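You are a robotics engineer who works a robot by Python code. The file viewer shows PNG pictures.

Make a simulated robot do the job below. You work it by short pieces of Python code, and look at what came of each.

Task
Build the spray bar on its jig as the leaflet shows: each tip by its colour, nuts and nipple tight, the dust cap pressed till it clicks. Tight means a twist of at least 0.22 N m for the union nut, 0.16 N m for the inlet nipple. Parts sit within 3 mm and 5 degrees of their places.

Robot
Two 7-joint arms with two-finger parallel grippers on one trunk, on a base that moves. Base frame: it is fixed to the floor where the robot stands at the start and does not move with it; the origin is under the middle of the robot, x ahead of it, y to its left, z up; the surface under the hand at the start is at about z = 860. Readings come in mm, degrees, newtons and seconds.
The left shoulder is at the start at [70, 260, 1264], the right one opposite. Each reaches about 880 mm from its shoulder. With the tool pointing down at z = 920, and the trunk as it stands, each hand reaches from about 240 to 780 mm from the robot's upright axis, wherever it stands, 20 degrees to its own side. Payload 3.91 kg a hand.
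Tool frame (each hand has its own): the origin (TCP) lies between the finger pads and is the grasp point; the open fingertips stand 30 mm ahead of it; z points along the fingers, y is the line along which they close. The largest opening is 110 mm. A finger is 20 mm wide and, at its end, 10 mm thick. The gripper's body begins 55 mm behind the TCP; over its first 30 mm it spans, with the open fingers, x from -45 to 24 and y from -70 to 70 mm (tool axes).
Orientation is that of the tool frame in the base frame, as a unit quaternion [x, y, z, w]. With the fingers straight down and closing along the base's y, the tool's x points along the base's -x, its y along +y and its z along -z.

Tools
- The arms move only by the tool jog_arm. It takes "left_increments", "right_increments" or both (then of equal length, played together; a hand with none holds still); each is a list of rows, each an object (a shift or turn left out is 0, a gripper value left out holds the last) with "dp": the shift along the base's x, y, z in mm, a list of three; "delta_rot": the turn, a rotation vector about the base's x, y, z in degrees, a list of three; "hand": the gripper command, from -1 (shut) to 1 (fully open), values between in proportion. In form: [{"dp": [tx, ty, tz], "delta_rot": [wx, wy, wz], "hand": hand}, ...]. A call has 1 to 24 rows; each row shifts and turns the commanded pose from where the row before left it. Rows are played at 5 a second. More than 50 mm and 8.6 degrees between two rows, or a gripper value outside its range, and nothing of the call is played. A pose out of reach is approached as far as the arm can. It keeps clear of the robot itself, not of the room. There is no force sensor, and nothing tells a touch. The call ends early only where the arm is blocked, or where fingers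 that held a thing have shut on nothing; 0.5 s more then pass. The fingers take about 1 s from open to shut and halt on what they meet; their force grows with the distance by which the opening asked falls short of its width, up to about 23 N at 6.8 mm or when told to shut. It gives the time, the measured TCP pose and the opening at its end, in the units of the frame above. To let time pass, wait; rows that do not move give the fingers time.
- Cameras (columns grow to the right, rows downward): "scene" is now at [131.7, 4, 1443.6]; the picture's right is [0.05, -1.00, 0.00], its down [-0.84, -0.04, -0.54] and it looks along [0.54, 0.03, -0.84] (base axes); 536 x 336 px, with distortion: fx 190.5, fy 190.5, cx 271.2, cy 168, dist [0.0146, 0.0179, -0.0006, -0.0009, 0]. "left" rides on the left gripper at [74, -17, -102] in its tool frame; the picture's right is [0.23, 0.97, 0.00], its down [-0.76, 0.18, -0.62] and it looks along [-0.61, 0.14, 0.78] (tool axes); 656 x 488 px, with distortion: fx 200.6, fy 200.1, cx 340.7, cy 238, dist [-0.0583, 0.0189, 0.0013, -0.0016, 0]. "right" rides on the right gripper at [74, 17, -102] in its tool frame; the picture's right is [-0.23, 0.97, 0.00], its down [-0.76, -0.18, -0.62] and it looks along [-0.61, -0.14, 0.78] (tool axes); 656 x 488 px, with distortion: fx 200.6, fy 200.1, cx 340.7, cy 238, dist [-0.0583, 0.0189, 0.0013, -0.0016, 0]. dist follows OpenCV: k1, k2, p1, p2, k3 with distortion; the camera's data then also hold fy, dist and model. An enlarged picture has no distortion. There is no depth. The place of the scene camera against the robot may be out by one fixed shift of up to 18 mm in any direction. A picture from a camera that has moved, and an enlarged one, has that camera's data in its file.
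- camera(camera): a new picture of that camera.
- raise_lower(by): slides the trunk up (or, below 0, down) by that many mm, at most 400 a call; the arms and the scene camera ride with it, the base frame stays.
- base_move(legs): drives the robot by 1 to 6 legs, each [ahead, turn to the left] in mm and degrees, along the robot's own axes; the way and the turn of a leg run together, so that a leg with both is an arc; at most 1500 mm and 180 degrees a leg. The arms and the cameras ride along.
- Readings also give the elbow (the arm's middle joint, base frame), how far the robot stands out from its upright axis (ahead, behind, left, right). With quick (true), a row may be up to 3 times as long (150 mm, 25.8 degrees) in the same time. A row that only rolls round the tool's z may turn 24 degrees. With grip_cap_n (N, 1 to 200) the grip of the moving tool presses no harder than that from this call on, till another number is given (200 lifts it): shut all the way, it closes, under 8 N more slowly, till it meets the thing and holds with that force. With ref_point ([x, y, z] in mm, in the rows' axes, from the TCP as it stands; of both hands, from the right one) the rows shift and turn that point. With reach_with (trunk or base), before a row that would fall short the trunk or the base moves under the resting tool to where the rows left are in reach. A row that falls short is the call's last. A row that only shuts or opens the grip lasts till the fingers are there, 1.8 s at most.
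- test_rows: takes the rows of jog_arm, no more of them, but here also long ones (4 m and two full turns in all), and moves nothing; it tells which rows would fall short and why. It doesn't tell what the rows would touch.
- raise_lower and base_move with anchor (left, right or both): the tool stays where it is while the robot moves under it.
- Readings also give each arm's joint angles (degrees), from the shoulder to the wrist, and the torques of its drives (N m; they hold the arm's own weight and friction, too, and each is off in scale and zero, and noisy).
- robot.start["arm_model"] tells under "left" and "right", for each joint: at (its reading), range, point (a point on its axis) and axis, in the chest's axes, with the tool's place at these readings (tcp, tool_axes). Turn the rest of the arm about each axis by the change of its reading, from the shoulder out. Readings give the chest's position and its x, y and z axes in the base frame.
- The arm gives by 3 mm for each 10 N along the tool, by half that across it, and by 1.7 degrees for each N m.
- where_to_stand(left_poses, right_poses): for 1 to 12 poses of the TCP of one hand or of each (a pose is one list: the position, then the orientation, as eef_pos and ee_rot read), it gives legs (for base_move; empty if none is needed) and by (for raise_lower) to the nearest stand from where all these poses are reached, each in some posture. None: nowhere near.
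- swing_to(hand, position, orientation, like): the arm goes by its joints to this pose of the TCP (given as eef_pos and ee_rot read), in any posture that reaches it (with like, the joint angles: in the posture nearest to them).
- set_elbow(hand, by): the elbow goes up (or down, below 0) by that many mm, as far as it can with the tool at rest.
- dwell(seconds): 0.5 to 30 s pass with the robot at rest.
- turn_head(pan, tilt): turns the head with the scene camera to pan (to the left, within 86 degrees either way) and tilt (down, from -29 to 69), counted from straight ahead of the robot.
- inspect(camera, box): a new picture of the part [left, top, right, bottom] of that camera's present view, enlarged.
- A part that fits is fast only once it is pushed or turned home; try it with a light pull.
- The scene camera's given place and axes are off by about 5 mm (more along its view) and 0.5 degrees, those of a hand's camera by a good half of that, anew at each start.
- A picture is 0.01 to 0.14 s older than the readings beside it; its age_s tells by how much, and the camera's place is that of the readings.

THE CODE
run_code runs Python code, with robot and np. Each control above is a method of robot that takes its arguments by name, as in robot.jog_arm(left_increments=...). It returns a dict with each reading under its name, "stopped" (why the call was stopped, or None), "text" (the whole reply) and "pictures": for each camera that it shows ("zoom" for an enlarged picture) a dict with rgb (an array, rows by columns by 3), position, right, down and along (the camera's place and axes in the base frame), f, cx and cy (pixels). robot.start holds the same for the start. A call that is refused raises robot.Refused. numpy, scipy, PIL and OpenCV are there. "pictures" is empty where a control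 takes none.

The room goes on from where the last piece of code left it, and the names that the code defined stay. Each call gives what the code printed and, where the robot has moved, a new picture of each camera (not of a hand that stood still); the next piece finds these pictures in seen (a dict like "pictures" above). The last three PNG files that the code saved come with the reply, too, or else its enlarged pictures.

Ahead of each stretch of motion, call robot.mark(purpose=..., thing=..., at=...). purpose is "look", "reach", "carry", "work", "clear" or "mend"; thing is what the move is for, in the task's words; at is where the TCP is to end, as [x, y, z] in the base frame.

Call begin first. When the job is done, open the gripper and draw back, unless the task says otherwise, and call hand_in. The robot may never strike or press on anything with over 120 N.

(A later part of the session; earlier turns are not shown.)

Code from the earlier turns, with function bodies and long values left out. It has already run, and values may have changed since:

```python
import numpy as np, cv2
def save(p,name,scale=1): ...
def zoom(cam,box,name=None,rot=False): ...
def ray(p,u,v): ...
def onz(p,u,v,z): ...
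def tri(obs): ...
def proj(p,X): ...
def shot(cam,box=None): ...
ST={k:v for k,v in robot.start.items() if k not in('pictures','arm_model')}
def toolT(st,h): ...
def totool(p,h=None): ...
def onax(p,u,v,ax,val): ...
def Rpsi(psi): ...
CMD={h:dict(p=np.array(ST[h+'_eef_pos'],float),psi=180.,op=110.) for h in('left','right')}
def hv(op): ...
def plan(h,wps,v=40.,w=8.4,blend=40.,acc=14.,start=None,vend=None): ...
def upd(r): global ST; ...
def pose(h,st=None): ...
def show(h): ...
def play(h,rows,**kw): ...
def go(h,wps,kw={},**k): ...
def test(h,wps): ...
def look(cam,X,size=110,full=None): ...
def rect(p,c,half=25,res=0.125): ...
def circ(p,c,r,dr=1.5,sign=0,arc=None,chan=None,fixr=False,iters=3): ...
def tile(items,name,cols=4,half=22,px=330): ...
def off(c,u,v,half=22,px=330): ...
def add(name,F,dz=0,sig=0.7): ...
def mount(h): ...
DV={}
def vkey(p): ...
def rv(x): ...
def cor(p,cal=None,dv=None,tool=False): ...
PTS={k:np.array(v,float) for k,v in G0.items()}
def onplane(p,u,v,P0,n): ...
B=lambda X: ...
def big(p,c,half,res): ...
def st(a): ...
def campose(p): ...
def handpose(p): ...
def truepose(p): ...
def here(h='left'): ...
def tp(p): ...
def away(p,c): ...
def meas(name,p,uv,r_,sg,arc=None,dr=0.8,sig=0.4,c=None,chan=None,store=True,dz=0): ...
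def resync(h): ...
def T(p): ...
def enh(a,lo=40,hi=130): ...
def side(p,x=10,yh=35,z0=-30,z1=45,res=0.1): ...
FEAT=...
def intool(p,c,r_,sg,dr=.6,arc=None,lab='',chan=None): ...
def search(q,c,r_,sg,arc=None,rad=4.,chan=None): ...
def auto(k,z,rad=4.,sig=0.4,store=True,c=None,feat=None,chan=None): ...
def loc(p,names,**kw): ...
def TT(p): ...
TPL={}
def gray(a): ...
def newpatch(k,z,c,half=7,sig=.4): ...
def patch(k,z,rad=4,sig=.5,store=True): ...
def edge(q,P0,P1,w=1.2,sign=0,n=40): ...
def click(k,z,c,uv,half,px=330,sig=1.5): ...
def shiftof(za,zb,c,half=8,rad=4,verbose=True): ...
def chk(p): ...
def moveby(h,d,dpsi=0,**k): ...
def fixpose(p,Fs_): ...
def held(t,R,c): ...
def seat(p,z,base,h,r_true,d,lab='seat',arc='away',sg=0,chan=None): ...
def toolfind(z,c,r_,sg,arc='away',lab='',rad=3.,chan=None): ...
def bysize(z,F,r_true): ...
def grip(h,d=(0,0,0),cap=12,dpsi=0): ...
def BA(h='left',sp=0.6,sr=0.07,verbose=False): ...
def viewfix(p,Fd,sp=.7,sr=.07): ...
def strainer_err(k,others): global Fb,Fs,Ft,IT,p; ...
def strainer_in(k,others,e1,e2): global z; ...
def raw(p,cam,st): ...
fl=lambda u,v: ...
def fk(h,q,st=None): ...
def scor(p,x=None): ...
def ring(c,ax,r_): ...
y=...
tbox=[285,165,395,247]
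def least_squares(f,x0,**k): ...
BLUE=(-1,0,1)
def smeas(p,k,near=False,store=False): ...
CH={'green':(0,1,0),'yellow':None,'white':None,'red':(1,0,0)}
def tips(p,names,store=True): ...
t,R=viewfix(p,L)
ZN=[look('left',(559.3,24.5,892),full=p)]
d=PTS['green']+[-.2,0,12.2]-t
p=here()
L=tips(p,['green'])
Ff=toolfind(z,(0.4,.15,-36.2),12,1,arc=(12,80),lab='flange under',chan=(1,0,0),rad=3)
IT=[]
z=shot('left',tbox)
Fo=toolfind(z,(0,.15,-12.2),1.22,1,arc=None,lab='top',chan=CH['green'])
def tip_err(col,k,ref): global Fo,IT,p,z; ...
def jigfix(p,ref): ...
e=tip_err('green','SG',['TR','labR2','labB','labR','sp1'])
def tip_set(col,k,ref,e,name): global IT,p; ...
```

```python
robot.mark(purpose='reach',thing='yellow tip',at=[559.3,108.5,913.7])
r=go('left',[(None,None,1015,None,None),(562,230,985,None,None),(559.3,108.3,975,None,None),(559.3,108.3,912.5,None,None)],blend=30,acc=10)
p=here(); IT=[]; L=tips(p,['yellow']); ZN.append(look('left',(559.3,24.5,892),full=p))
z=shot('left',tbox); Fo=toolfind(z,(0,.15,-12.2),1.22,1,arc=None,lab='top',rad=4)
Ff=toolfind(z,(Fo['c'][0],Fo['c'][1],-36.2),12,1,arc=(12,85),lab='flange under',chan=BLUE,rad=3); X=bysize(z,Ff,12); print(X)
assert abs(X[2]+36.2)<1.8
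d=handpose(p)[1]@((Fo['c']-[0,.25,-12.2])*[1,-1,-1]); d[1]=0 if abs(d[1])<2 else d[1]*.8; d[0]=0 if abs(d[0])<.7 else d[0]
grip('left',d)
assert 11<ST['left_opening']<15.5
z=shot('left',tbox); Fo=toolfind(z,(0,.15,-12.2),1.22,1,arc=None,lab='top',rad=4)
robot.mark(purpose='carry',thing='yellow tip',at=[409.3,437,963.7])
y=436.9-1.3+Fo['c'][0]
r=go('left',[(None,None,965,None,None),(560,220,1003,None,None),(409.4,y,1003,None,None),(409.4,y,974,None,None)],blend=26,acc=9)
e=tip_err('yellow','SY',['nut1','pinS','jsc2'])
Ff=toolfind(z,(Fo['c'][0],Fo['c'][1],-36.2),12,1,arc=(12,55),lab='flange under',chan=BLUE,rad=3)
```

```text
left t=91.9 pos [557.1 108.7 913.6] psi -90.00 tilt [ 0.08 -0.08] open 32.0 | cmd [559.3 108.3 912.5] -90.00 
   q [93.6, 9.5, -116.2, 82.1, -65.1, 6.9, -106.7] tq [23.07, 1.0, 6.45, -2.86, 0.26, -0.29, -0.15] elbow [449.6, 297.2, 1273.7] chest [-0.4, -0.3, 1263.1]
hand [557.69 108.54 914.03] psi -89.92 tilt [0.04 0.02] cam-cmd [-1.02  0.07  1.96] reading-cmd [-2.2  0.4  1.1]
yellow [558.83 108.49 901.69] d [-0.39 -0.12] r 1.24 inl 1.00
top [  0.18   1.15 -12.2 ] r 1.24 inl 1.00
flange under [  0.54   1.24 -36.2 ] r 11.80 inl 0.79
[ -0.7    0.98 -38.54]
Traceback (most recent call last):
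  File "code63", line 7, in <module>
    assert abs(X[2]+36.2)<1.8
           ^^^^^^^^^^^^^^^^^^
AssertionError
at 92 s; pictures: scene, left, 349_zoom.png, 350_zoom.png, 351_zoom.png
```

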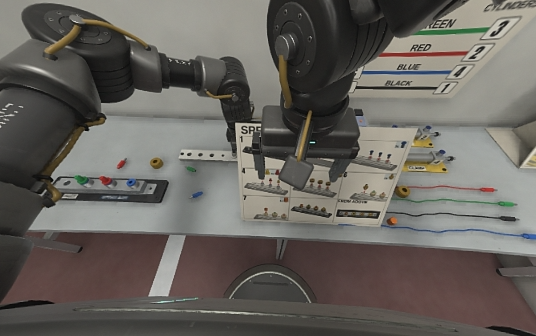

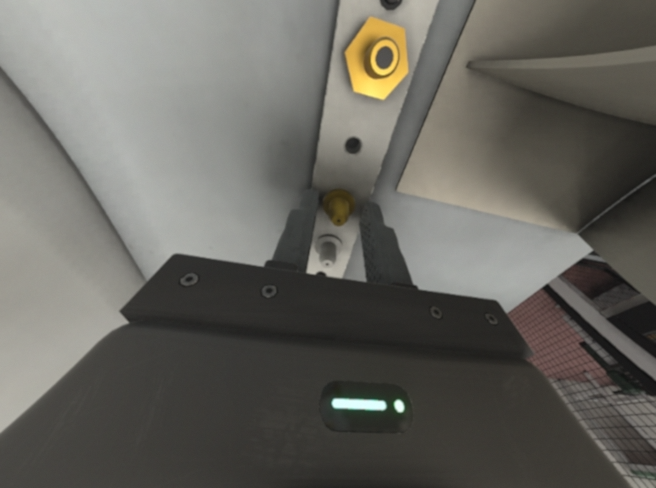

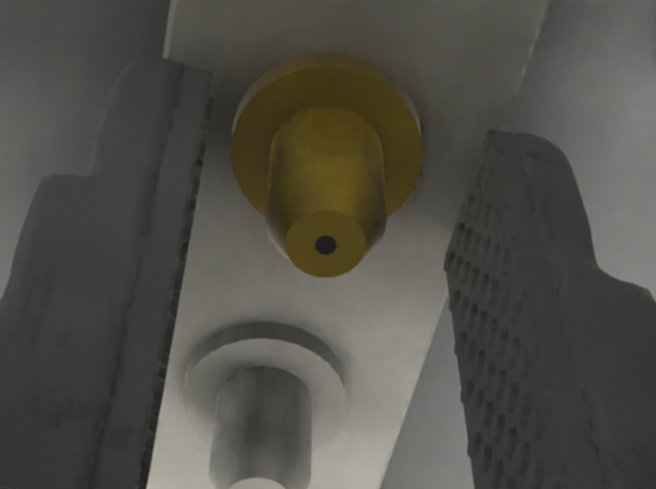

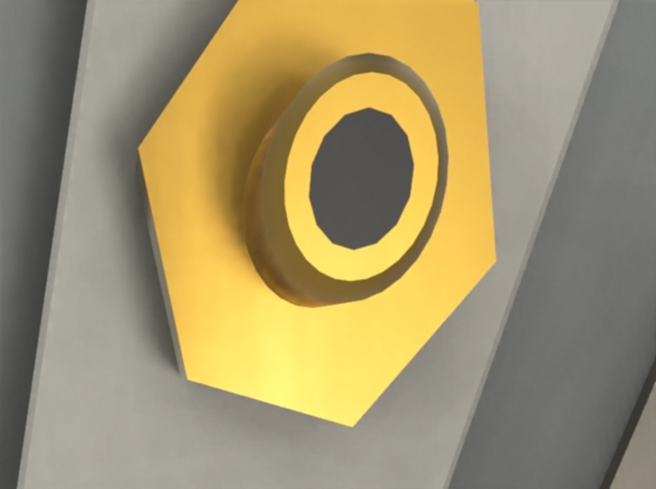

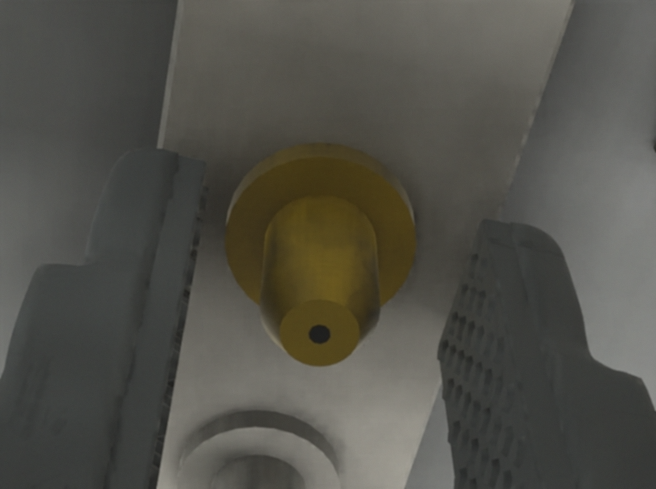

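```python
grip('left',(.9,0,0))
assert 11<ST['left_opening']<15.5
IT=[];z=shot('left',tbox); Fo=toolfind(z,(0,.15,-12.2),1.22,1,arc=None,lab='top',rad=4)
robot.mark(purpose='carry',thing='yellow tip',at=[409.3,437,963.7])
y=436.9-1.3+Fo['c'][0]
r=go('left',[(None,None,965,None,None),(560,220,1003,None,None),(409.4,y,1003,None,None),(409.4,y,974,None,None)],blend=26,acc=9)
e=tip_err('yellow','SY',['nut1','pinS','TR'])
```

```text
gripped 13.3 [23.84, 1.45, 6.39, -3.19, 0.22, -0.37, -0.14]
top [ -0.    0.2 -12.2] r 1.23 inl 1.00
left t=97.1 pos [409.3 436.5 974.1] psi -90.00 tilt [ 0.08 -0.08] open 13.3 | cmd [409.4 435.6 974. ] -90.00 
   q [110.2, 64.8, -123.8, 119.5, -72.5, -0.1, -127.8] tq [13.76, -2.9, 6.85, -1.54, 0.18, -0.3, -0.06] elbow [249.1, 591.6, 1309.2] chest [-0.7, -0.0, 1263.5]
hand [409.24 436.38 974.49] psi -89.95 tilt [0.04 0.07] cam-cmd [-0.23  0.66  0.88] reading-cmd [-0.1  0.9  0.1]
top [ -0.02   0.21 -12.2 ] r 1.24 inl 1.00
nut1 [518.09 426.54 883.66] d [0.81 0.09] r 7.74 inl 1.00
pinS [409.85 398.63 893.56] d [0.35 0.02] r 2.85 inl 1.00
TR [412.34 503.13 951.5 ] d [ 3.45 -3.54] r 1.30 inl 0.61
viewfix [-2.71 -1.43  4.13  0.02  0.01  0.06] cost 91.7
true [406.53 434.95 978.63] psi -89.88 tilt [0.04 0.09] true-cmd [-2.87 -0.65  4.63]
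SYu [406.44 437.75 923.5 ] d [-2.76  0.85] r 12.51 inl 1.00
err [ -0.31   2.77 -14.93] [  2.45   1.92 -14.93]
at 97 s; pictures: scene, left, a.png, b.png
```

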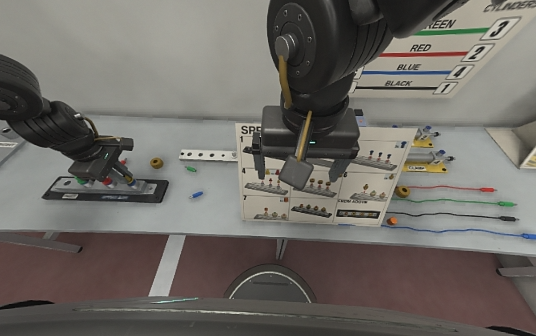

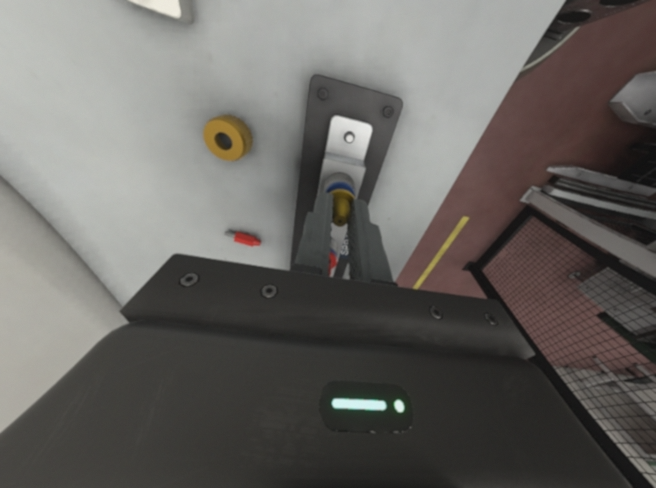

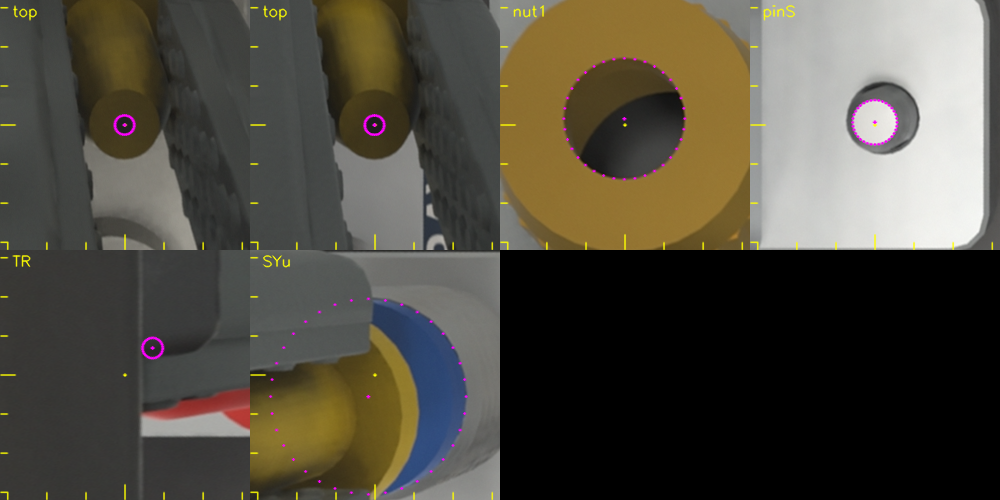

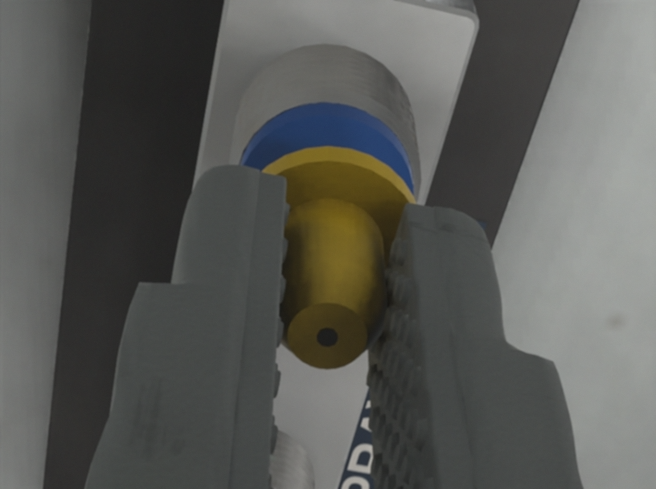

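```python
DV.pop(vkey(p),None); IT=[]
e=tip_err('yellow','SY',['nut1','pinS'])
assert np.linalg.norm(e[:2])<1.3
tip_set('yellow','SY',['nut1','pinS'],e+[.3,0,0],'TY')
```

```text
hand [409.24 436.38 974.49] psi -89.95 tilt [0.04 0.07] cam-cmd [-0.23  0.66  0.88] reading-cmd [-0.1  0.9  0.1]
top [ -0.02   0.21 -12.2 ] r 1.23 inl 1.00
nut1 [518.09 426.53 883.66] d [0.81 0.09] r 7.73 inl 1.00
pinS [409.85 398.63 893.56] d [0.35 0.02] r 2.85 inl 1.00
viewfix [-0.41  0.11 -0.72  0.01  0.02  0.02] cost 0.8
true [408.83 436.49 973.77] psi -89.93 tilt [0.03 0.07] true-cmd [-0.57  0.89 -0.23]
SYu [409.26 436.91 923.5 ] d [0.06 0.01] r 12.09 inl 1.00
err [  0.21   0.39 -10.07] [  0.15   0.37 -10.07]
left t=98.6 pos [411.3 436.1 962.8] psi -90.00 tilt [0. 0.] open 13.3 | cmd [409.91 435.99 963.13] -90.00 
   q [108.7, 64.6, -124.0, 118.6, -71.3, -1.0, -128.5] tq [13.57, -3.04, 6.64, -1.6, 0.18, -0.35, -0.11] elbow [249.7, 589.9, 1304.2] chest [-0.4, -0.1, 1263.5]
hand [410.66 436.41 963.52] psi -89.91 tilt [-0.04  0.05] cam-cmd [0.11 0.73 1.12] reading-cmd [ 1.39  0.11 -0.33]
top [ -0.02   0.21 -12.2 ] r 1.24 inl 1.00
nut1 [517.14 425.49 883.66] d [-0.14 -0.96] r 7.67 inl 1.00
pinS [409.94 397.74 893.56] d [ 0.43 -0.87] r 2.82 inl 1.00
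viewfix [-0.33  0.68  0.89  0.   -0.01 -0.02] cost 1.4
true [410.34 437.08 964.41] psi -89.92 tilt [-0.03  0.05] true-cmd [0.42 1.1  1.29]
tip top [410.54 437.11 952.21]
hand [410.12 436.84 964.55] psi -89.96 tilt [-0.05  0.03] cam-cmd [0.43 1.1  2.28] reading-cmd [-0.01  0.61  0.57]
nut1 [518.11 426.   883.66] d [ 0.83 -0.45] r 7.72 inl 1.00
pinS [410.15 398.19 893.56] d [ 0.64 -0.41] r 2.84 inl 1.00
viewfix [-0.68  0.46 -0.25  0.01  0.01  0.03] cost 0.9
true [409.44 437.3  964.31] psi -89.94 tilt [-0.05  0.04] true-cmd [-0.47  1.32  1.18]
TY [410.03 437.42 951.5 ] d [0.83 0.52] r 1.23 inl 1.00
at 99 s; pictures: scene, left, a.png, b.png, c.png
```

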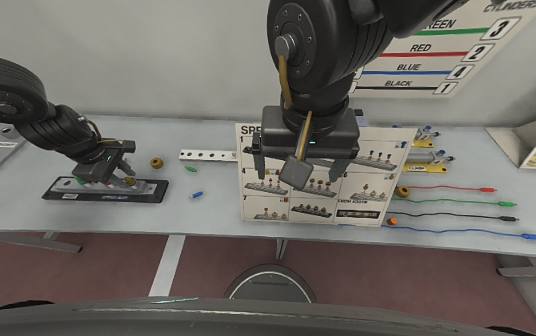

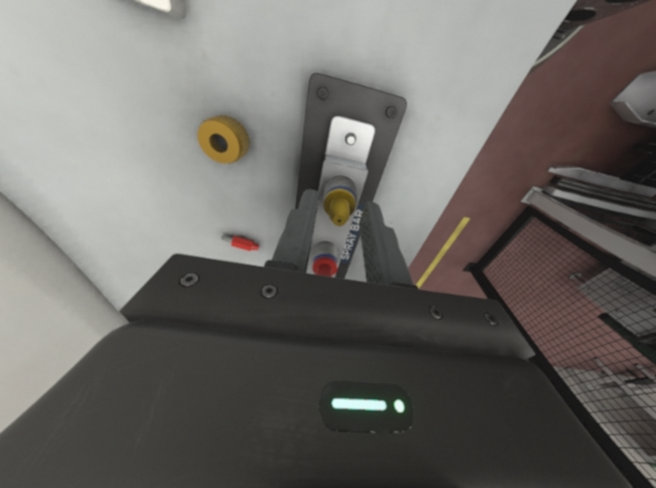

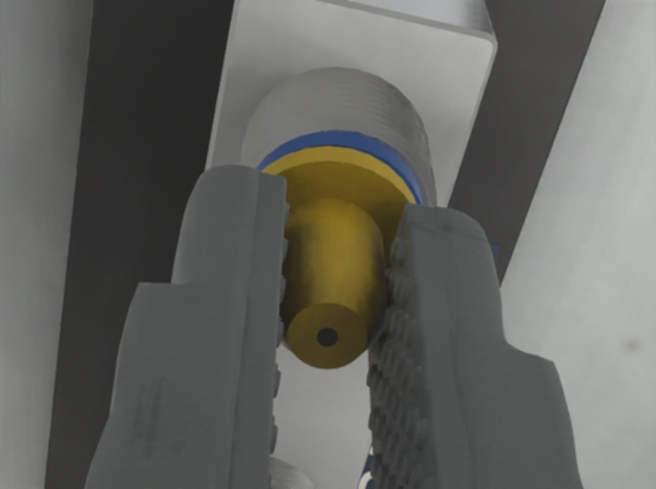

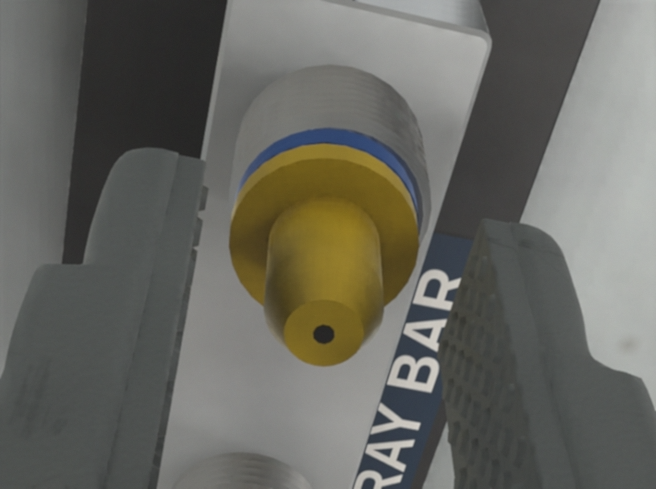

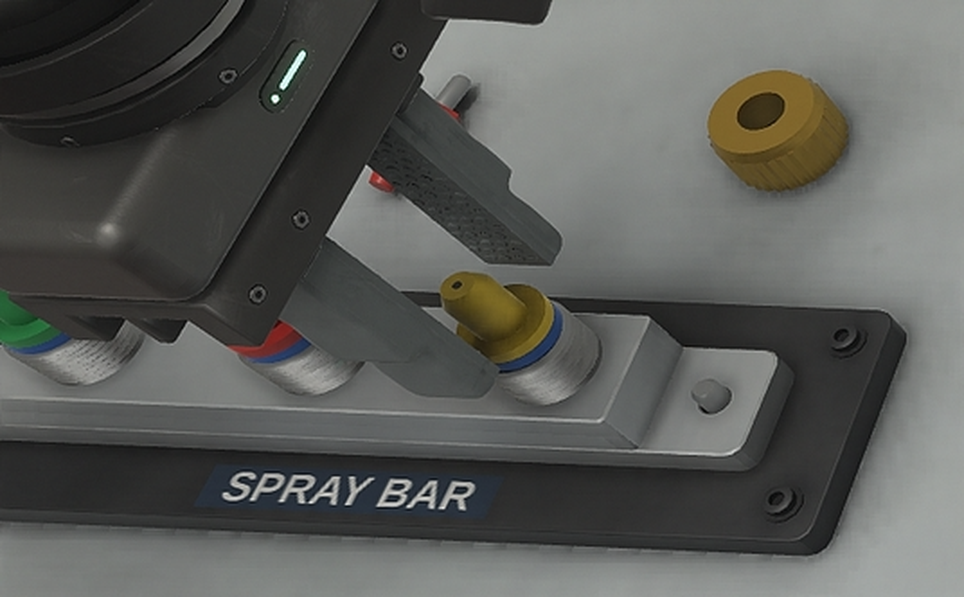

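```python
robot.mark(purpose='reach',thing='union nut',at=[517.3,426.5,895])
r=go('left',[(None,None,1003,-75,44),(517.3,426.0,995,30,56),(517.3,426.0,925,70,None),(517.3,426.0,910,70,None)],blend=20,acc=14)
p=here(); IT=[]
nbox=[270,165,410,269]
L=loc(p,['nut1']); 
print({k:proj(p,PTS[k])[0] for k in('tsc','pinS','jsc1','TY')})
z=shot('left',nbox); zt=PTS['nut1'][2]-handpose(p)[0][2]; Fn=toolfind(z,(0,.2,zt),7.7,1,arc=None,lab='hole',rad=4); Fn2=intool(z,Fn['c'],17.0,0,lab='face'); print(bysize(z,Fn,7.7),bysize(z,Fn2,17))
tile(IT,'a.png',3); save(z,'b.png',1.5)
```

```text
left t=104.1 pos [515.1 426.3 911.7] psi 69.89 tilt [-0.09 -0.07] open 55.0 | cmd [517.3 426.  910. ] 70.00 
   q [92.9, 51.5, -113.7, 91.6, -68.6, 1.3, 19.9] tq [19.4, 1.1, 7.04, -2.17, 0.06, -0.21, -0.12] elbow [328.4, 541.4, 1263.6] chest [-0.4, -0.2, 1263.2]
hand [515.37 425.74 911.91] psi 69.93 tilt [-0.06 -0.04] cam-cmd [-1.65 -0.81  2.13] reading-cmd [-2.2  0.3  1.7]
nut1 [517.02 427.28 883.66] d [-0.25  0.83] r 7.66 inl 1.00
{'tsc': array([394.37, 273.71]), 'pinS': array([219.39, 256.03]), 'jsc1': array([266.62, 260.78]), 'TY': array([128.45, 280.07])}
hole [  2.03  -1.06 -28.25] r 7.65 inl 1.00
face [  2.08  -1.03 -28.25] r 16.87 inl 0.92
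[  1.55  -1.18 -29.13] [  1.54  -1.17 -29.24]
at 104 s; pictures: scene, left, a.png, b.png
```

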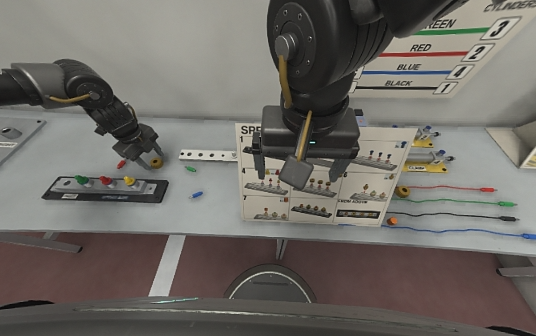

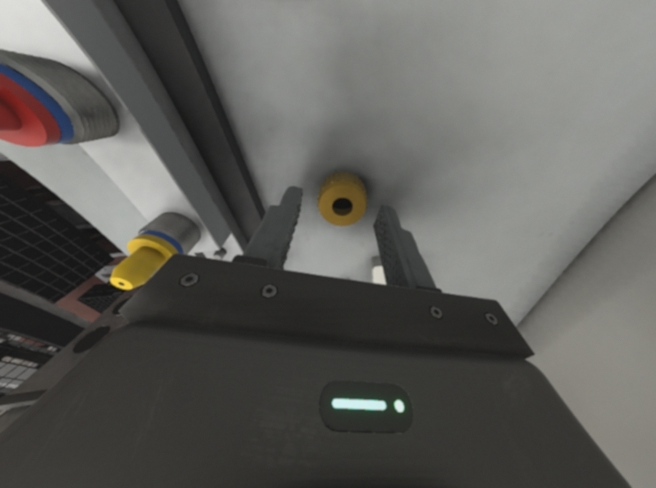

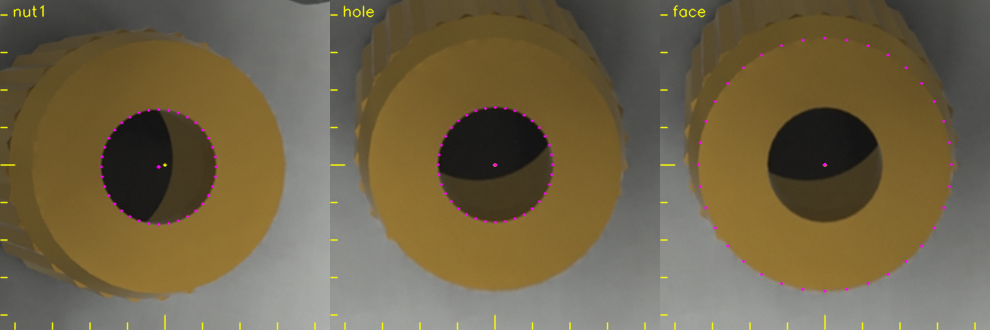

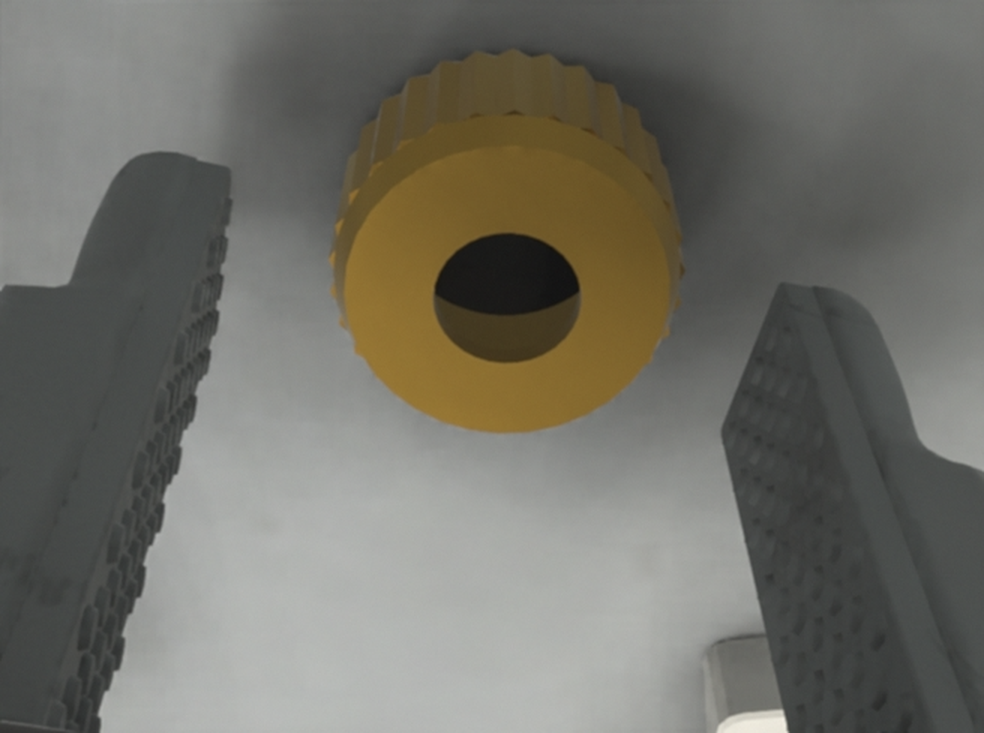

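```python
def nutin(h,zt,z=None,rad=4,c=(0,.2)):
    z=z or shot(h,nbox); Fn=toolfind(z,(c[0],c[1],zt),7.7,1,arc=None,lab='hole',rad=rad); Fn2=intool(z,Fn['c'],17.0*Fn['r']/7.7,0,lab='face',dr=.4)
    X=(bysize(z,Fn,7.7)+2*bysize(z,Fn2,17))/3; print('nut in tool',X); return X
def todp(p,v): return handpose(p)[1]@(np.array(v,float)*[1,-1,-1])
moveby('left',todp(p,np.array([1.55,-1.18,-29.15])-[0,.2,-11]),v=9,acc=4)
p=here(); IT=[]; X=nutin('left',-11)
d=todp(p,X-[0,.2,-11]); d[2]=0; print(d)
grip('left',d*.8,cap=12)
zn0=shot('left',nbox); X=nutin('left',-11,zn0); tile(IT,'a.png',4,px=250); save(zn0,'b.png',1.5)
```

```text
left t=105.3 pos [519.9 426.8 893.9] psi 69.89 tilt [-0.09 -0.07] open 55.0 | cmd [519.11 426.97 891.85] 70.00 
   q [90.6, 50.5, -114.0, 89.0, -66.6, 0.9, 18.4] tq [18.63, 0.66, 6.94, -2.03, 0.24, -0.34, -0.07] elbow [332.9, 534.1, 1253.6] chest [-0.4, -0.1, 1263.2]
hand [519.91 426.72 894.22] psi 69.93 tilt [-0.13 -0.11] cam-cmd [ 0.82 -0.33  2.69] reading-cmd [ 0.79 -0.17  2.05]
hole [ -1.38   2.14 -11.  ] r 7.71 inl 1.00
face [ -1.31   2.14 -11.  ] r 17.01 inl 0.82
nut in tool [ -1.29   2.15 -10.93]
[-2.27 -0.54  0.  ]
gripped 37.8 [18.81, 0.88, 6.66, -2.19, 0.11, -0.39, -0.1]
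hole [ -0.76   0.11 -11.  ] r 7.72 inl 1.00
face [ -0.69   0.1  -11.  ] r 17.03 inl 0.65
nut in tool [ -0.57   0.14 -10.79]
at 107 s; pictures: scene, left, a.png, b.png
```

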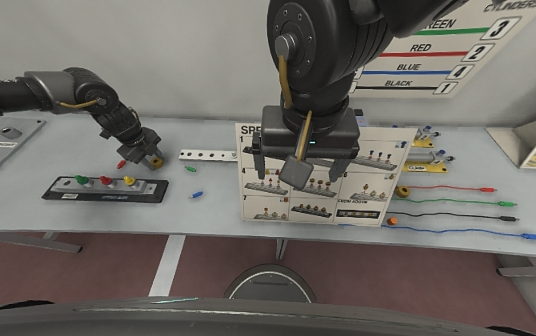

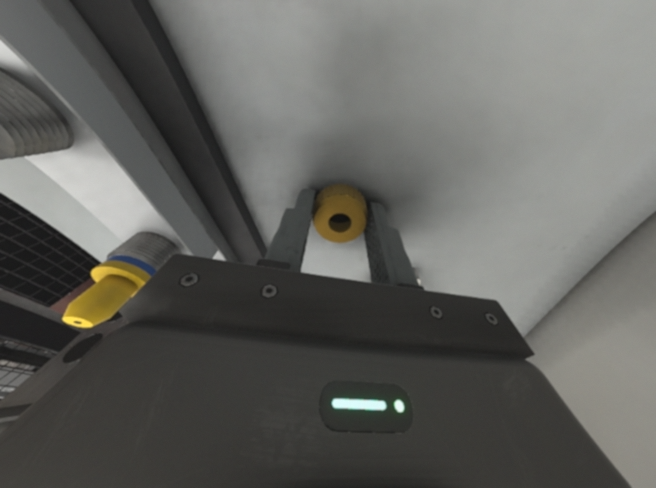

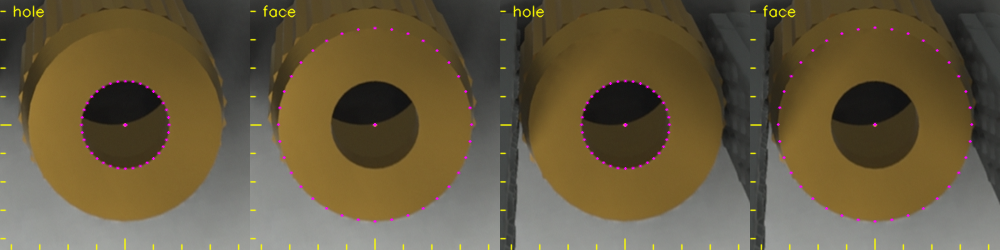

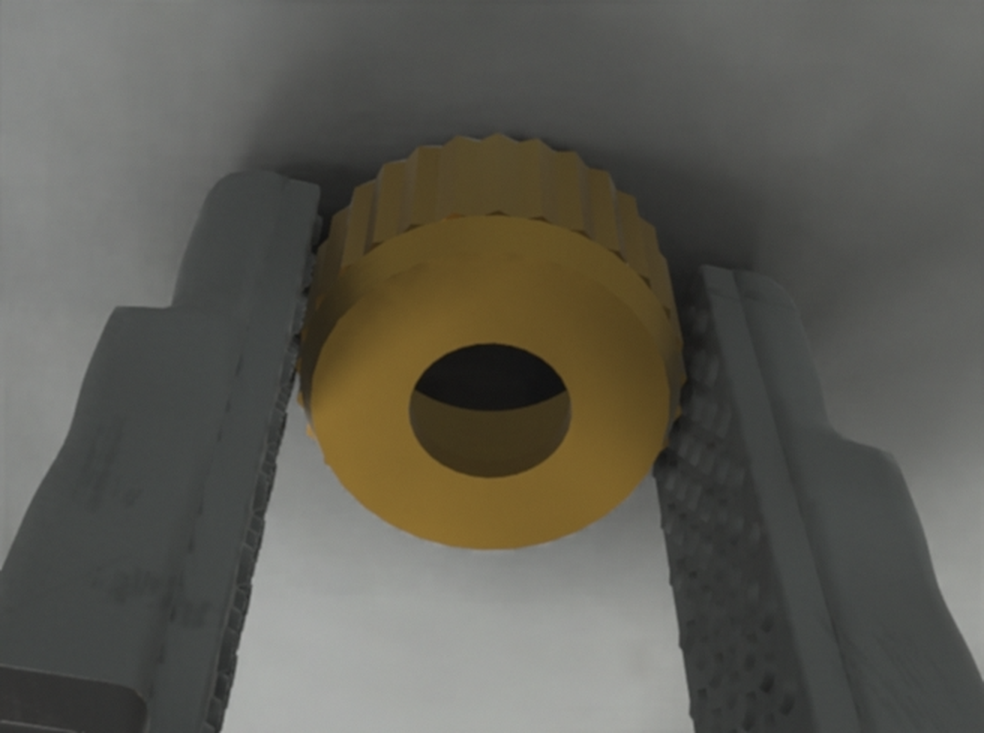

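```python
robot.mark(purpose='carry',thing='union nut',at=[409.7,576.9,955])
r=go('left',[(None,None,975,85,None),(490,465,1008,120,None),(409.5,576,1008,215,None),(409.5,576,989,222,None)],blend=22,acc=14,w=8.5)
p=here(); IT=[]; X=nutin('left',-11)
print({k:proj(p,PTS[k])[0] for k in('pinB','jsc3','jsc4','TY','TR','TG','inl','JP','labR2','labB','sp1')})
```

```text
left t=111.7 pos [410.  576.5 990.7] psi -138.42 tilt [ 0.15 -0.07] open 37.8 | cmd [409.5 576.  989. ] 222.00 
   q [114.4, 76.4, -123.1, 98.6, -79.8, 4.2, 152.6] tq [11.62, -5.67, 7.62, -2.0, 0.23, -0.33, -0.06] elbow [180.1, 623.8, 1294.9] chest [-0.4, -0.0, 1263.9]
hand [409.56 575.98 990.97] psi -138.38 tilt [ 0.16 -0.12] cam-cmd [-0.38 -0.54  2.25] reading-cmd [0.5 0.5 1.7]
hole [ -0.79   0.12 -11.  ] r 7.74 inl 0.78
face [ -0.72   0.09 -11.  ] r 17.02 inl 0.81
nut in tool [ -0.57   0.14 -10.74]
{'pinB': array([389.22, 242.21]), 'jsc3': array([377.69, 254.37]), 'jsc4': array([413.4 , 237.26]), 'TY': array([163.1 , -17.62]), 'TR': array([277.92, 122.58]), 'TG': array([341.39, 201.91]), 'inl': array([388.79, 192.89]), 'JP': array([374.23, 225.  ]), 'labR2': array([331.98,  99.76]), 'labB': array([312.99,  71.59]), 'sp1': array([350.36,  21.83])}
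at 112 s; pictures: scene, left, 394_zoom.png
```

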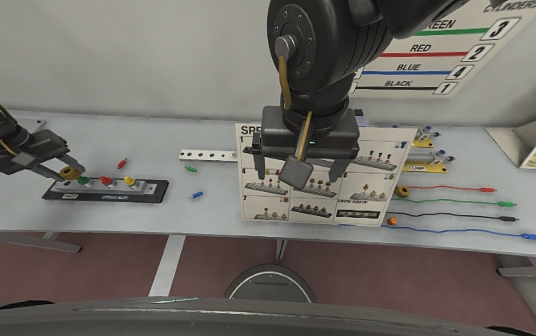

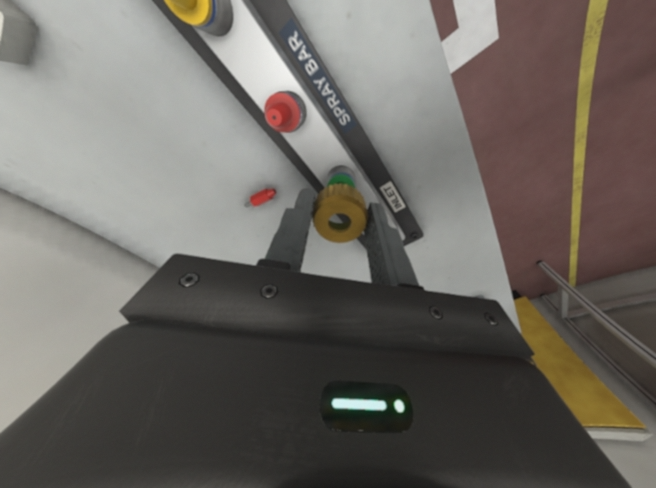

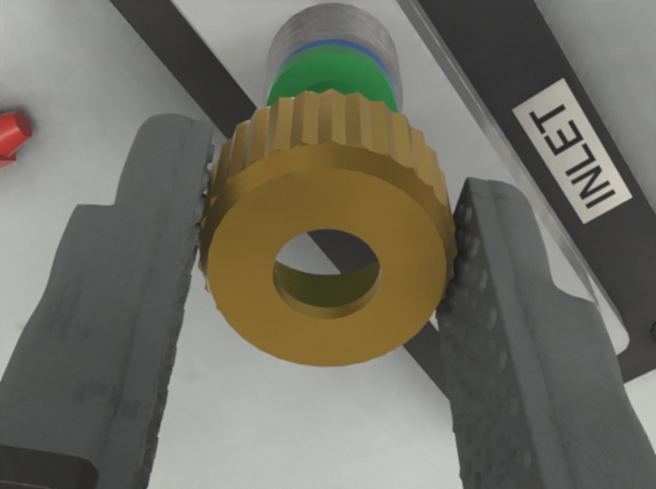

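```python
IT=[]; t,R=jigfix(p,['TR','labR2','labB','labR','inl','jsc4'])
NX=np.array([-.65,.13,-10.9]); e=PTS['JG']-held(t,R,NX-[0,0,22]); print('err',e)
tile(IT,'a.png',4,px=250,half=16)
```

```text
TR [408.55 505.7  951.5 ] d [-0.34 -0.97] r 1.22 inl 1.00
labR2 [378.39 517.53 873.8 ] d [-0.44 -0.77] ncc 0.994
labB [379.26 491.45 873.82] d [-0.44 -0.8 ] ncc 0.992
labR [379.2  473.45 873.83] d [-0.45 -0.8 ] ncc 0.991
inl [379.15 631.58 873.95] d [-0.47 -0.61] ncc 0.989
jsc4 [381.32 709.21 877.56] d [-0.4  -0.37] r 2.27 inl 1.00
viewfix [ 0.38  0.99 -0.25 -0.1  -0.03 -0.  ] cost 2.7
true [409.94 576.97 990.73] psi -138.38 tilt [ 0.19 -0.21] true-cmd [0.44 0.97 1.73]
err [ -1.01  -0.16 -34.24]
at 112 s; pictures: a.png
```

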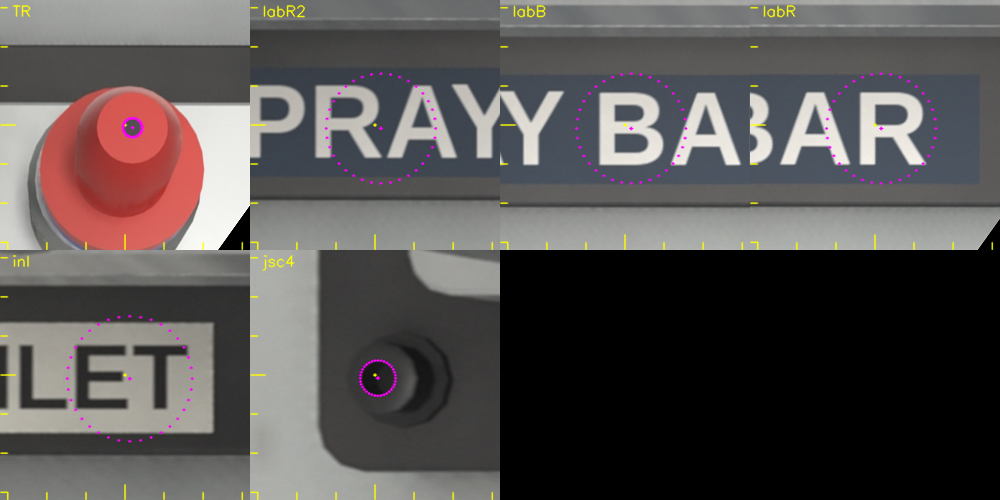

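```python
r=go('left',[tuple(CMD['left']['p']+[-.8,-.2,-8])+(None,None),(None,None,CMD['left']['p'][2]-27.5,None,None)],v=8,acc=4,blend=3)
p=here(); IT=[]; t,R=jigfix(p,['TR','labR2','labB','labR','inl'])
z=shot('left',nbox); X=nutin('left',-11,z); e=PTS['JG']-held(t,R,NX-[0,0,22]); print('err',e); save(z,'b.png',1.5)
```

```text
left t=113.3 pos [410.9 576.  960.1] psi -138.42 tilt [ 0.08 -0.21] open 37.8 | cmd [408.7 575.8 961.5] 222.00 
   q [109.8, 75.9, -123.8, 97.7, -74.9, 2.9, 152.4] tq [12.54, -4.39, 7.54, -1.88, 0.15, -0.32, -0.08] elbow [186.2, 619.4, 1288.5] chest [-0.2, 0.1, 1263.9]
hand [410.43 577.23 961.52] psi -138.38 tilt [ 0.11 -0.13] cam-cmd [1.26 2.66 1.44] reading-cmd [ 2.2  0.2 -1.4]
TR [409.12 507.12 951.5 ] d [0.23 0.45] r 1.22 inl 1.00
labR2 [379.04 518.9  873.8 ] d [0.21 0.61] ncc 0.994
labB [379.92 492.89 873.82] d [0.22 0.65] ncc 0.991
labR [379.88 474.91 873.83] d [0.23 0.66] ncc 0.990
inl [379.7  632.7  873.95] d [0.08 0.51] ncc 0.988
viewfix [-0.27 -0.43  0.14 -0.11 -0.05 -0.04] cost 2.9
true [410.17 576.8  961.67] psi -138.42 tilt [ 0.16 -0.24] true-cmd [1.47 1.   0.17]
hole [ -0.76   0.11 -11.  ] r 7.72 inl 0.92
face [ -0.73   0.08 -11.  ] r 17.02 inl 0.78
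nut in tool [ -0.61   0.12 -10.81]
err [-1.22  0.03 -5.18]
at 113 s; pictures: scene, left, b.png
```

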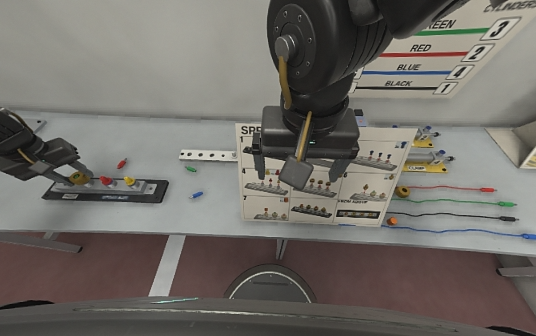

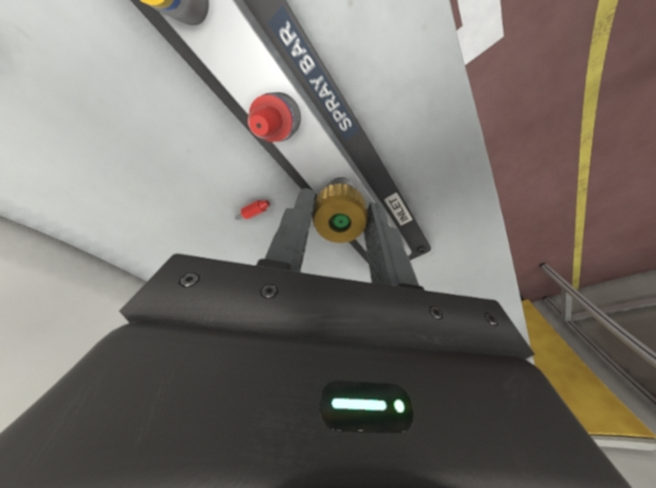

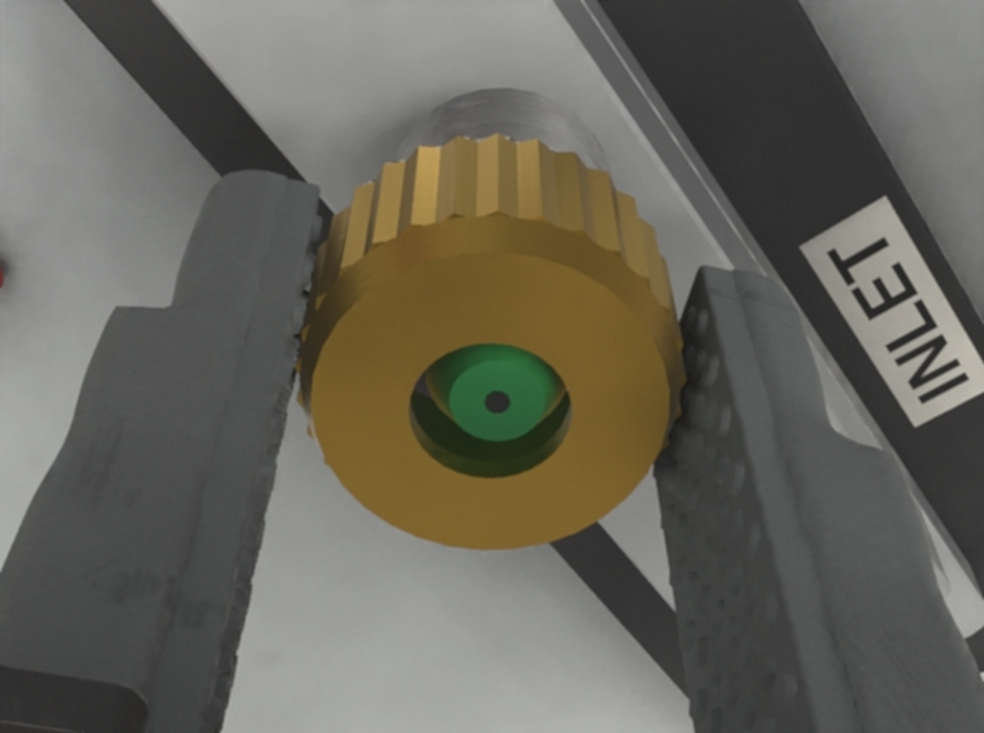

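```python
import io,contextlib
def quiet(f,*a,**k):
    with contextlib.redirect_stdout(io.StringIO()): return f(*a,**k)
def nstat(k,ref,h='left'):
    global p,z,IT
    IT=[]; p=quiet(here,h); t,R=quiet(jigfix,p,ref); z=shot(h,nbox)
    F=quiet(intool,z,NX,17,0,dr=1.,arc='away',chan=BLUE)
    c=held(t,R,NX); print('psi %.1f'%CMD[h]['psi'],'nut top',c-PTS[k]*[1,1,0],'true-cmd',t-CMD[h]['p'],'in tool',F['c'][:2],'r %.2f'%F['r'],'tq',ST[h+'_joint torques'],'op',ST[h+'_opening']); return t,c
REF=['TR','labR2','labB','labR','inl']
r=play('left',[{'dp':[-1.1,0,-1.5]},{'dp':[0,0,-2]}]); t,c=nstat('JG',REF)
e=PTS['JG']-c
r=play('left',[{'dp':[e[0]*.6,e[1]*.6,-1.5]},{'dp':[0,0,-2]}]); t1,c=nstat('JG',REF)
for i in range(4):
    if (t1-CMD['left']['p'])[2]>2.4: break
    r=play('left',[{'dp':[0,0,-2.5]}]); t1,c=nstat('JG',REF)
save(z,'b.png',1.5); save(look('scene',PTS['JG']+[-10,14,10],size=90),'c.png',1.8)
```

```text
psi 222.0 nut top [ -0.52  -0.6  948.41] true-cmd [0.87 0.33 1.31] in tool [-0.62  0.09] r 17.01 tq [11.65, -4.25, 7.43, -1.96, 0.26, -0.27, -0.13] op 37.8
psi 222.0 nut top [ -0.36   0.52 944.74] true-cmd [0.72 1.09 1.14] in tool [-0.64  0.1 ] r 17.00 tq [11.52, -4.59, 7.33, -2.21, 0.22, -0.24, -0.13] op 37.8
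psi 222.0 nut top [ -0.06  -0.06 942.11] true-cmd [1.01 0.52 1.01] in tool [-0.69  0.09] r 17.00 tq [12.51, -4.0, 7.57, -2.2, 0.05, -0.17, -0.12] op 37.8
psi 222.0 nut top [ -0.13   0.26 941.16] true-cmd [0.93 0.83 2.56] in tool [-0.63  0.11] r 16.98 tq [10.63, -4.48, 7.18, -2.33, 0.59, -0.33, -0.08] op 37.6
at 116 s; pictures: scene, left, b.png, c.png
```

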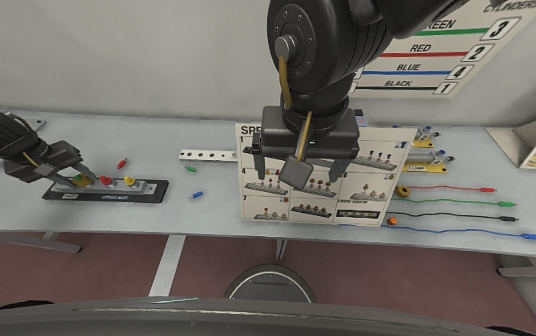

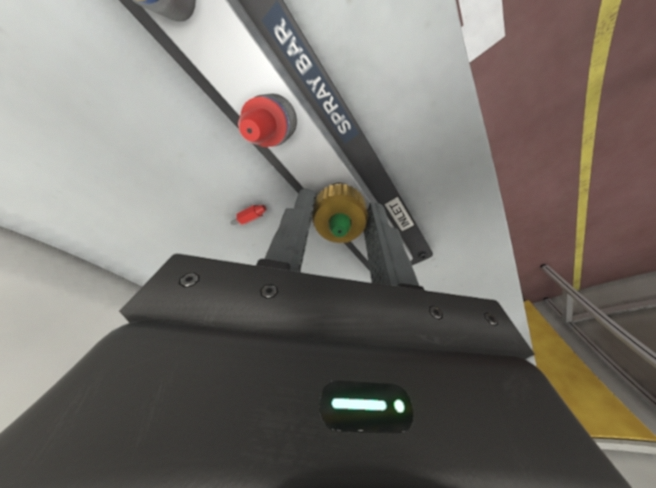

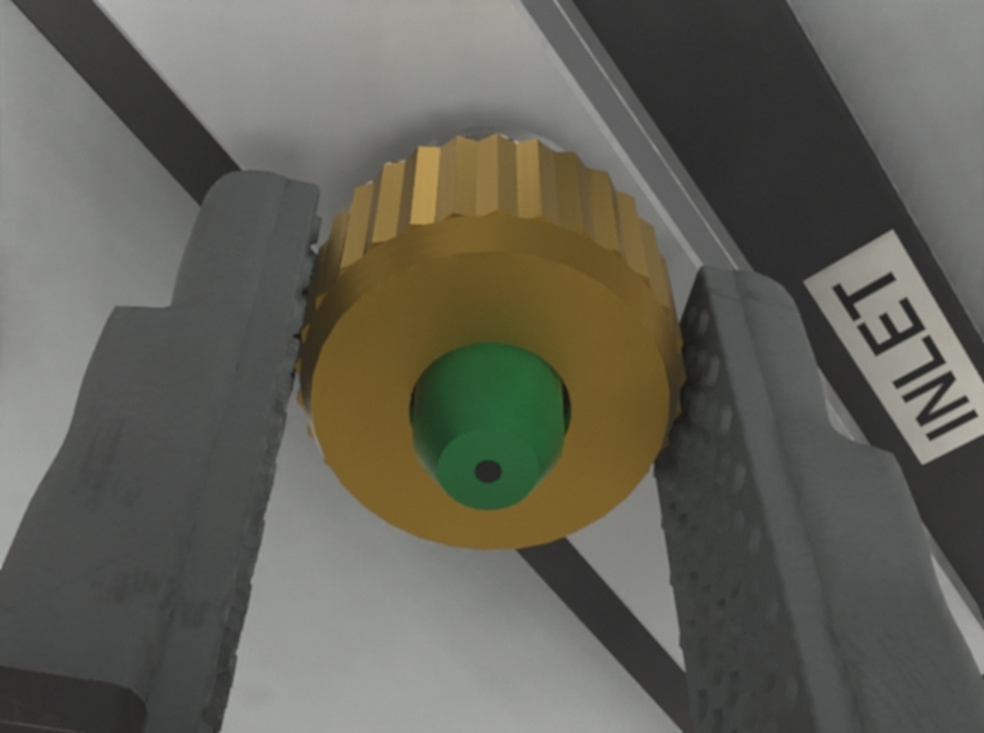

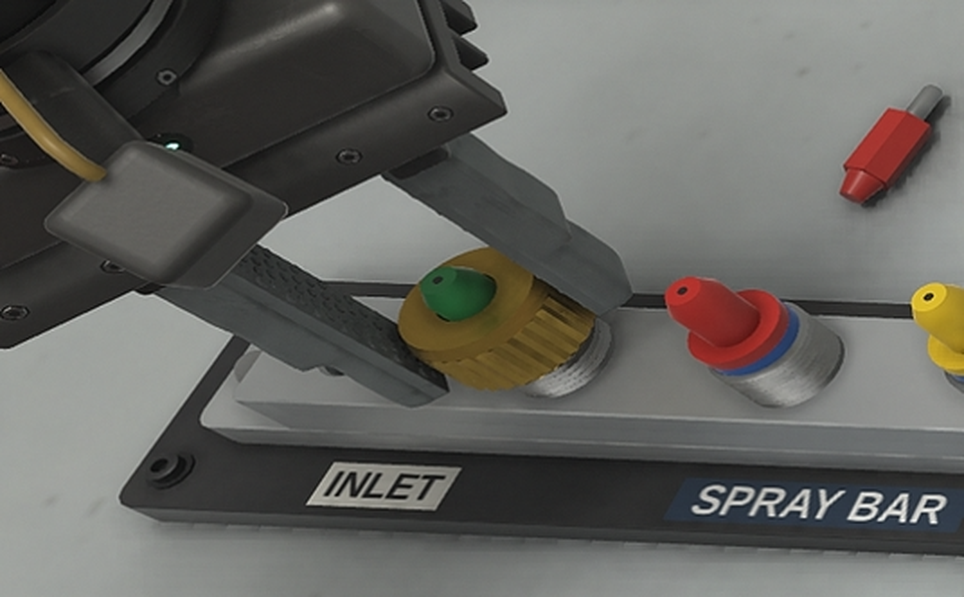

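```python
LM=['TR','TY','TG','labR2','labB','labR','inl','jsc1','jsc2','jsc3','jsc4','pinS','pinB','tsc']
def visible(p,X):
    u,v=proj(cor(p),X)[0]; q=cor(p)
    if (np.array(X)-q['position'])@q['along']<30 or not(15<u<640 and 12<v<300): return False
    t,R=truepose(p); o=T(p)['position']; x=R.T@(np.array(X)-t); d=x-o
    a=o+d*(-53-o[2])/d[2]
    if a[0]<19 and abs(a[1])<75: return False
    for zz in np.arange(-50,34,4):
        a=o+d*(zz-o[2])/d[2]
        if zz<x[2] and abs(a[0])<13 and ST[p['cam']+'_opening']/2-3<abs(a[1])<ST[p['cam']+'_opening']/2+18: return False
    return True
def autofix(p,skip=()):
    L={}; DV.pop(vkey(p),None)
    for k in LM:
        if k in skip or not visible(p,PTS[k]): continue
        try:
            zz=look(p['cam'],PTS[k],full=p)
            if k in TPL:
                buf=io.StringIO()
                with contextlib.redirect_stdout(buf): F=patch(k,zz,store=False)
                if float(buf.getvalue().split('ncc')[-1])>.85: L[k]=F
            else:
                F=quiet(auto,k,zz,store=False,rad=3,chan={'TR':(1,0,0),'TG':(0,1,0)}.get(k))
                if F['inl']>.8 and abs(F['r']-FEAT[k][0])<.2: L[k]=F
        except Exception as ex: pass
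    if L:
        m=np.median([F['c'][:2]-PTS[k][:2] for k,F in L.items()],0); L={k:F for k,F in L.items() if np.linalg.norm(F['c'][:2]-PTS[k][:2]-m)<2}
    t,R=quiet(viewfix,p,L) if L else truepose(p); return t,R,L
def nstat(k,h='left'):
    global p,z,IT
    IT=[]; p=quiet(here,h); t,R,L=autofix(p,skip=('T'+k[1],)); z=shot(h,nbox)
    F=quiet(intool,z,NX,17,0,dr=1.2,arc='away',chan=BLUE)
    c=held(t,R,F['c']); zt=951.5-t[2]
    Fo=quiet(toolfind,z,(F['c'][0],F['c'][1],zt),1.22,1,arc=None,chan={'JG':(0,1,0),'JR':(1,0,0),'JY':None}[k],rad=2.5)
    print('psi %.1f'%CMD[h]['psi'],'nut top',c-PTS[k]*[1,1,0],'true-cmd',t-CMD[h]['p'],'in tool',F['c'][:2],'r %.2f'%F['r'],'tip',Fo['c'][:2],list(L),'\n    tq',ST[h+'_joint torques'],'op',ST[h+'_opening'],'q7',ST[h+'_joint angles'][6],'psi err %.2f'%((pose(h)[1]-CMD[h]['psi']+180)%360-180)); return t,c
def screw(h,ang,pitch,ecc,w=8.5,extra=(0,0,0),**kw):
    n=int(np.ceil(abs(ang)/w)); psi=CMD[h]['psi']; rows=[]
    E=lambda a:rv([0,0,a])@np.array([ecc[0],ecc[1],0])
    for i in range(n):
        a0=psi-ang*i/n;a1=psi-ang*(i+1)/n; d=E(a0)-E(a1)+[0,0,-pitch*ang/360/n]+np.array(extra)/n
        rows.append({'dp':[float(x) for x in d],'delta_rot':[0,0,-ang/n]})
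    return play(h,rows,**kw)
nstat('JG')
robot.mark(purpose='work',thing='union nut',at=[409.7,576.9,945.5])
screw('left',90,3,NX); t,c=nstat('JG'); save(z,'b.png',1.5); save(look('scene',PTS['JG']+[-10,14,10],size=90),'c.png',1.8)
```

```text
psi 222.0 nut top [ -0.2    0.25 941.25] true-cmd [0.91 0.83 2.64] in tool [-0.62  0.11] r 16.99 tip [-0.1   0.44] ['TR', 'labR2', 'labB', 'labR', 'inl', 'jsc4'] 
    tq [10.63, -4.48, 7.18, -2.33, 0.59, -0.33, -0.08] op 37.6 q7 152.2 psi err -0.42
psi 132.0 nut top [  0.09  -0.27 940.54] true-cmd [1.27 0.16 2.69] in tool [-0.57  0.12] r 17.03 tip [-0.75  0.64] ['labR2', 'labB', 'labR', 'inl', 'jsc3', 'jsc4'] 
    tq [9.68, -5.98, 6.54, -1.21, 0.79, 0.22, -0.14] op 37.5 q7 62.9 psi err -0.16
at 118 s; pictures: scene, left, b.png, c.png
```

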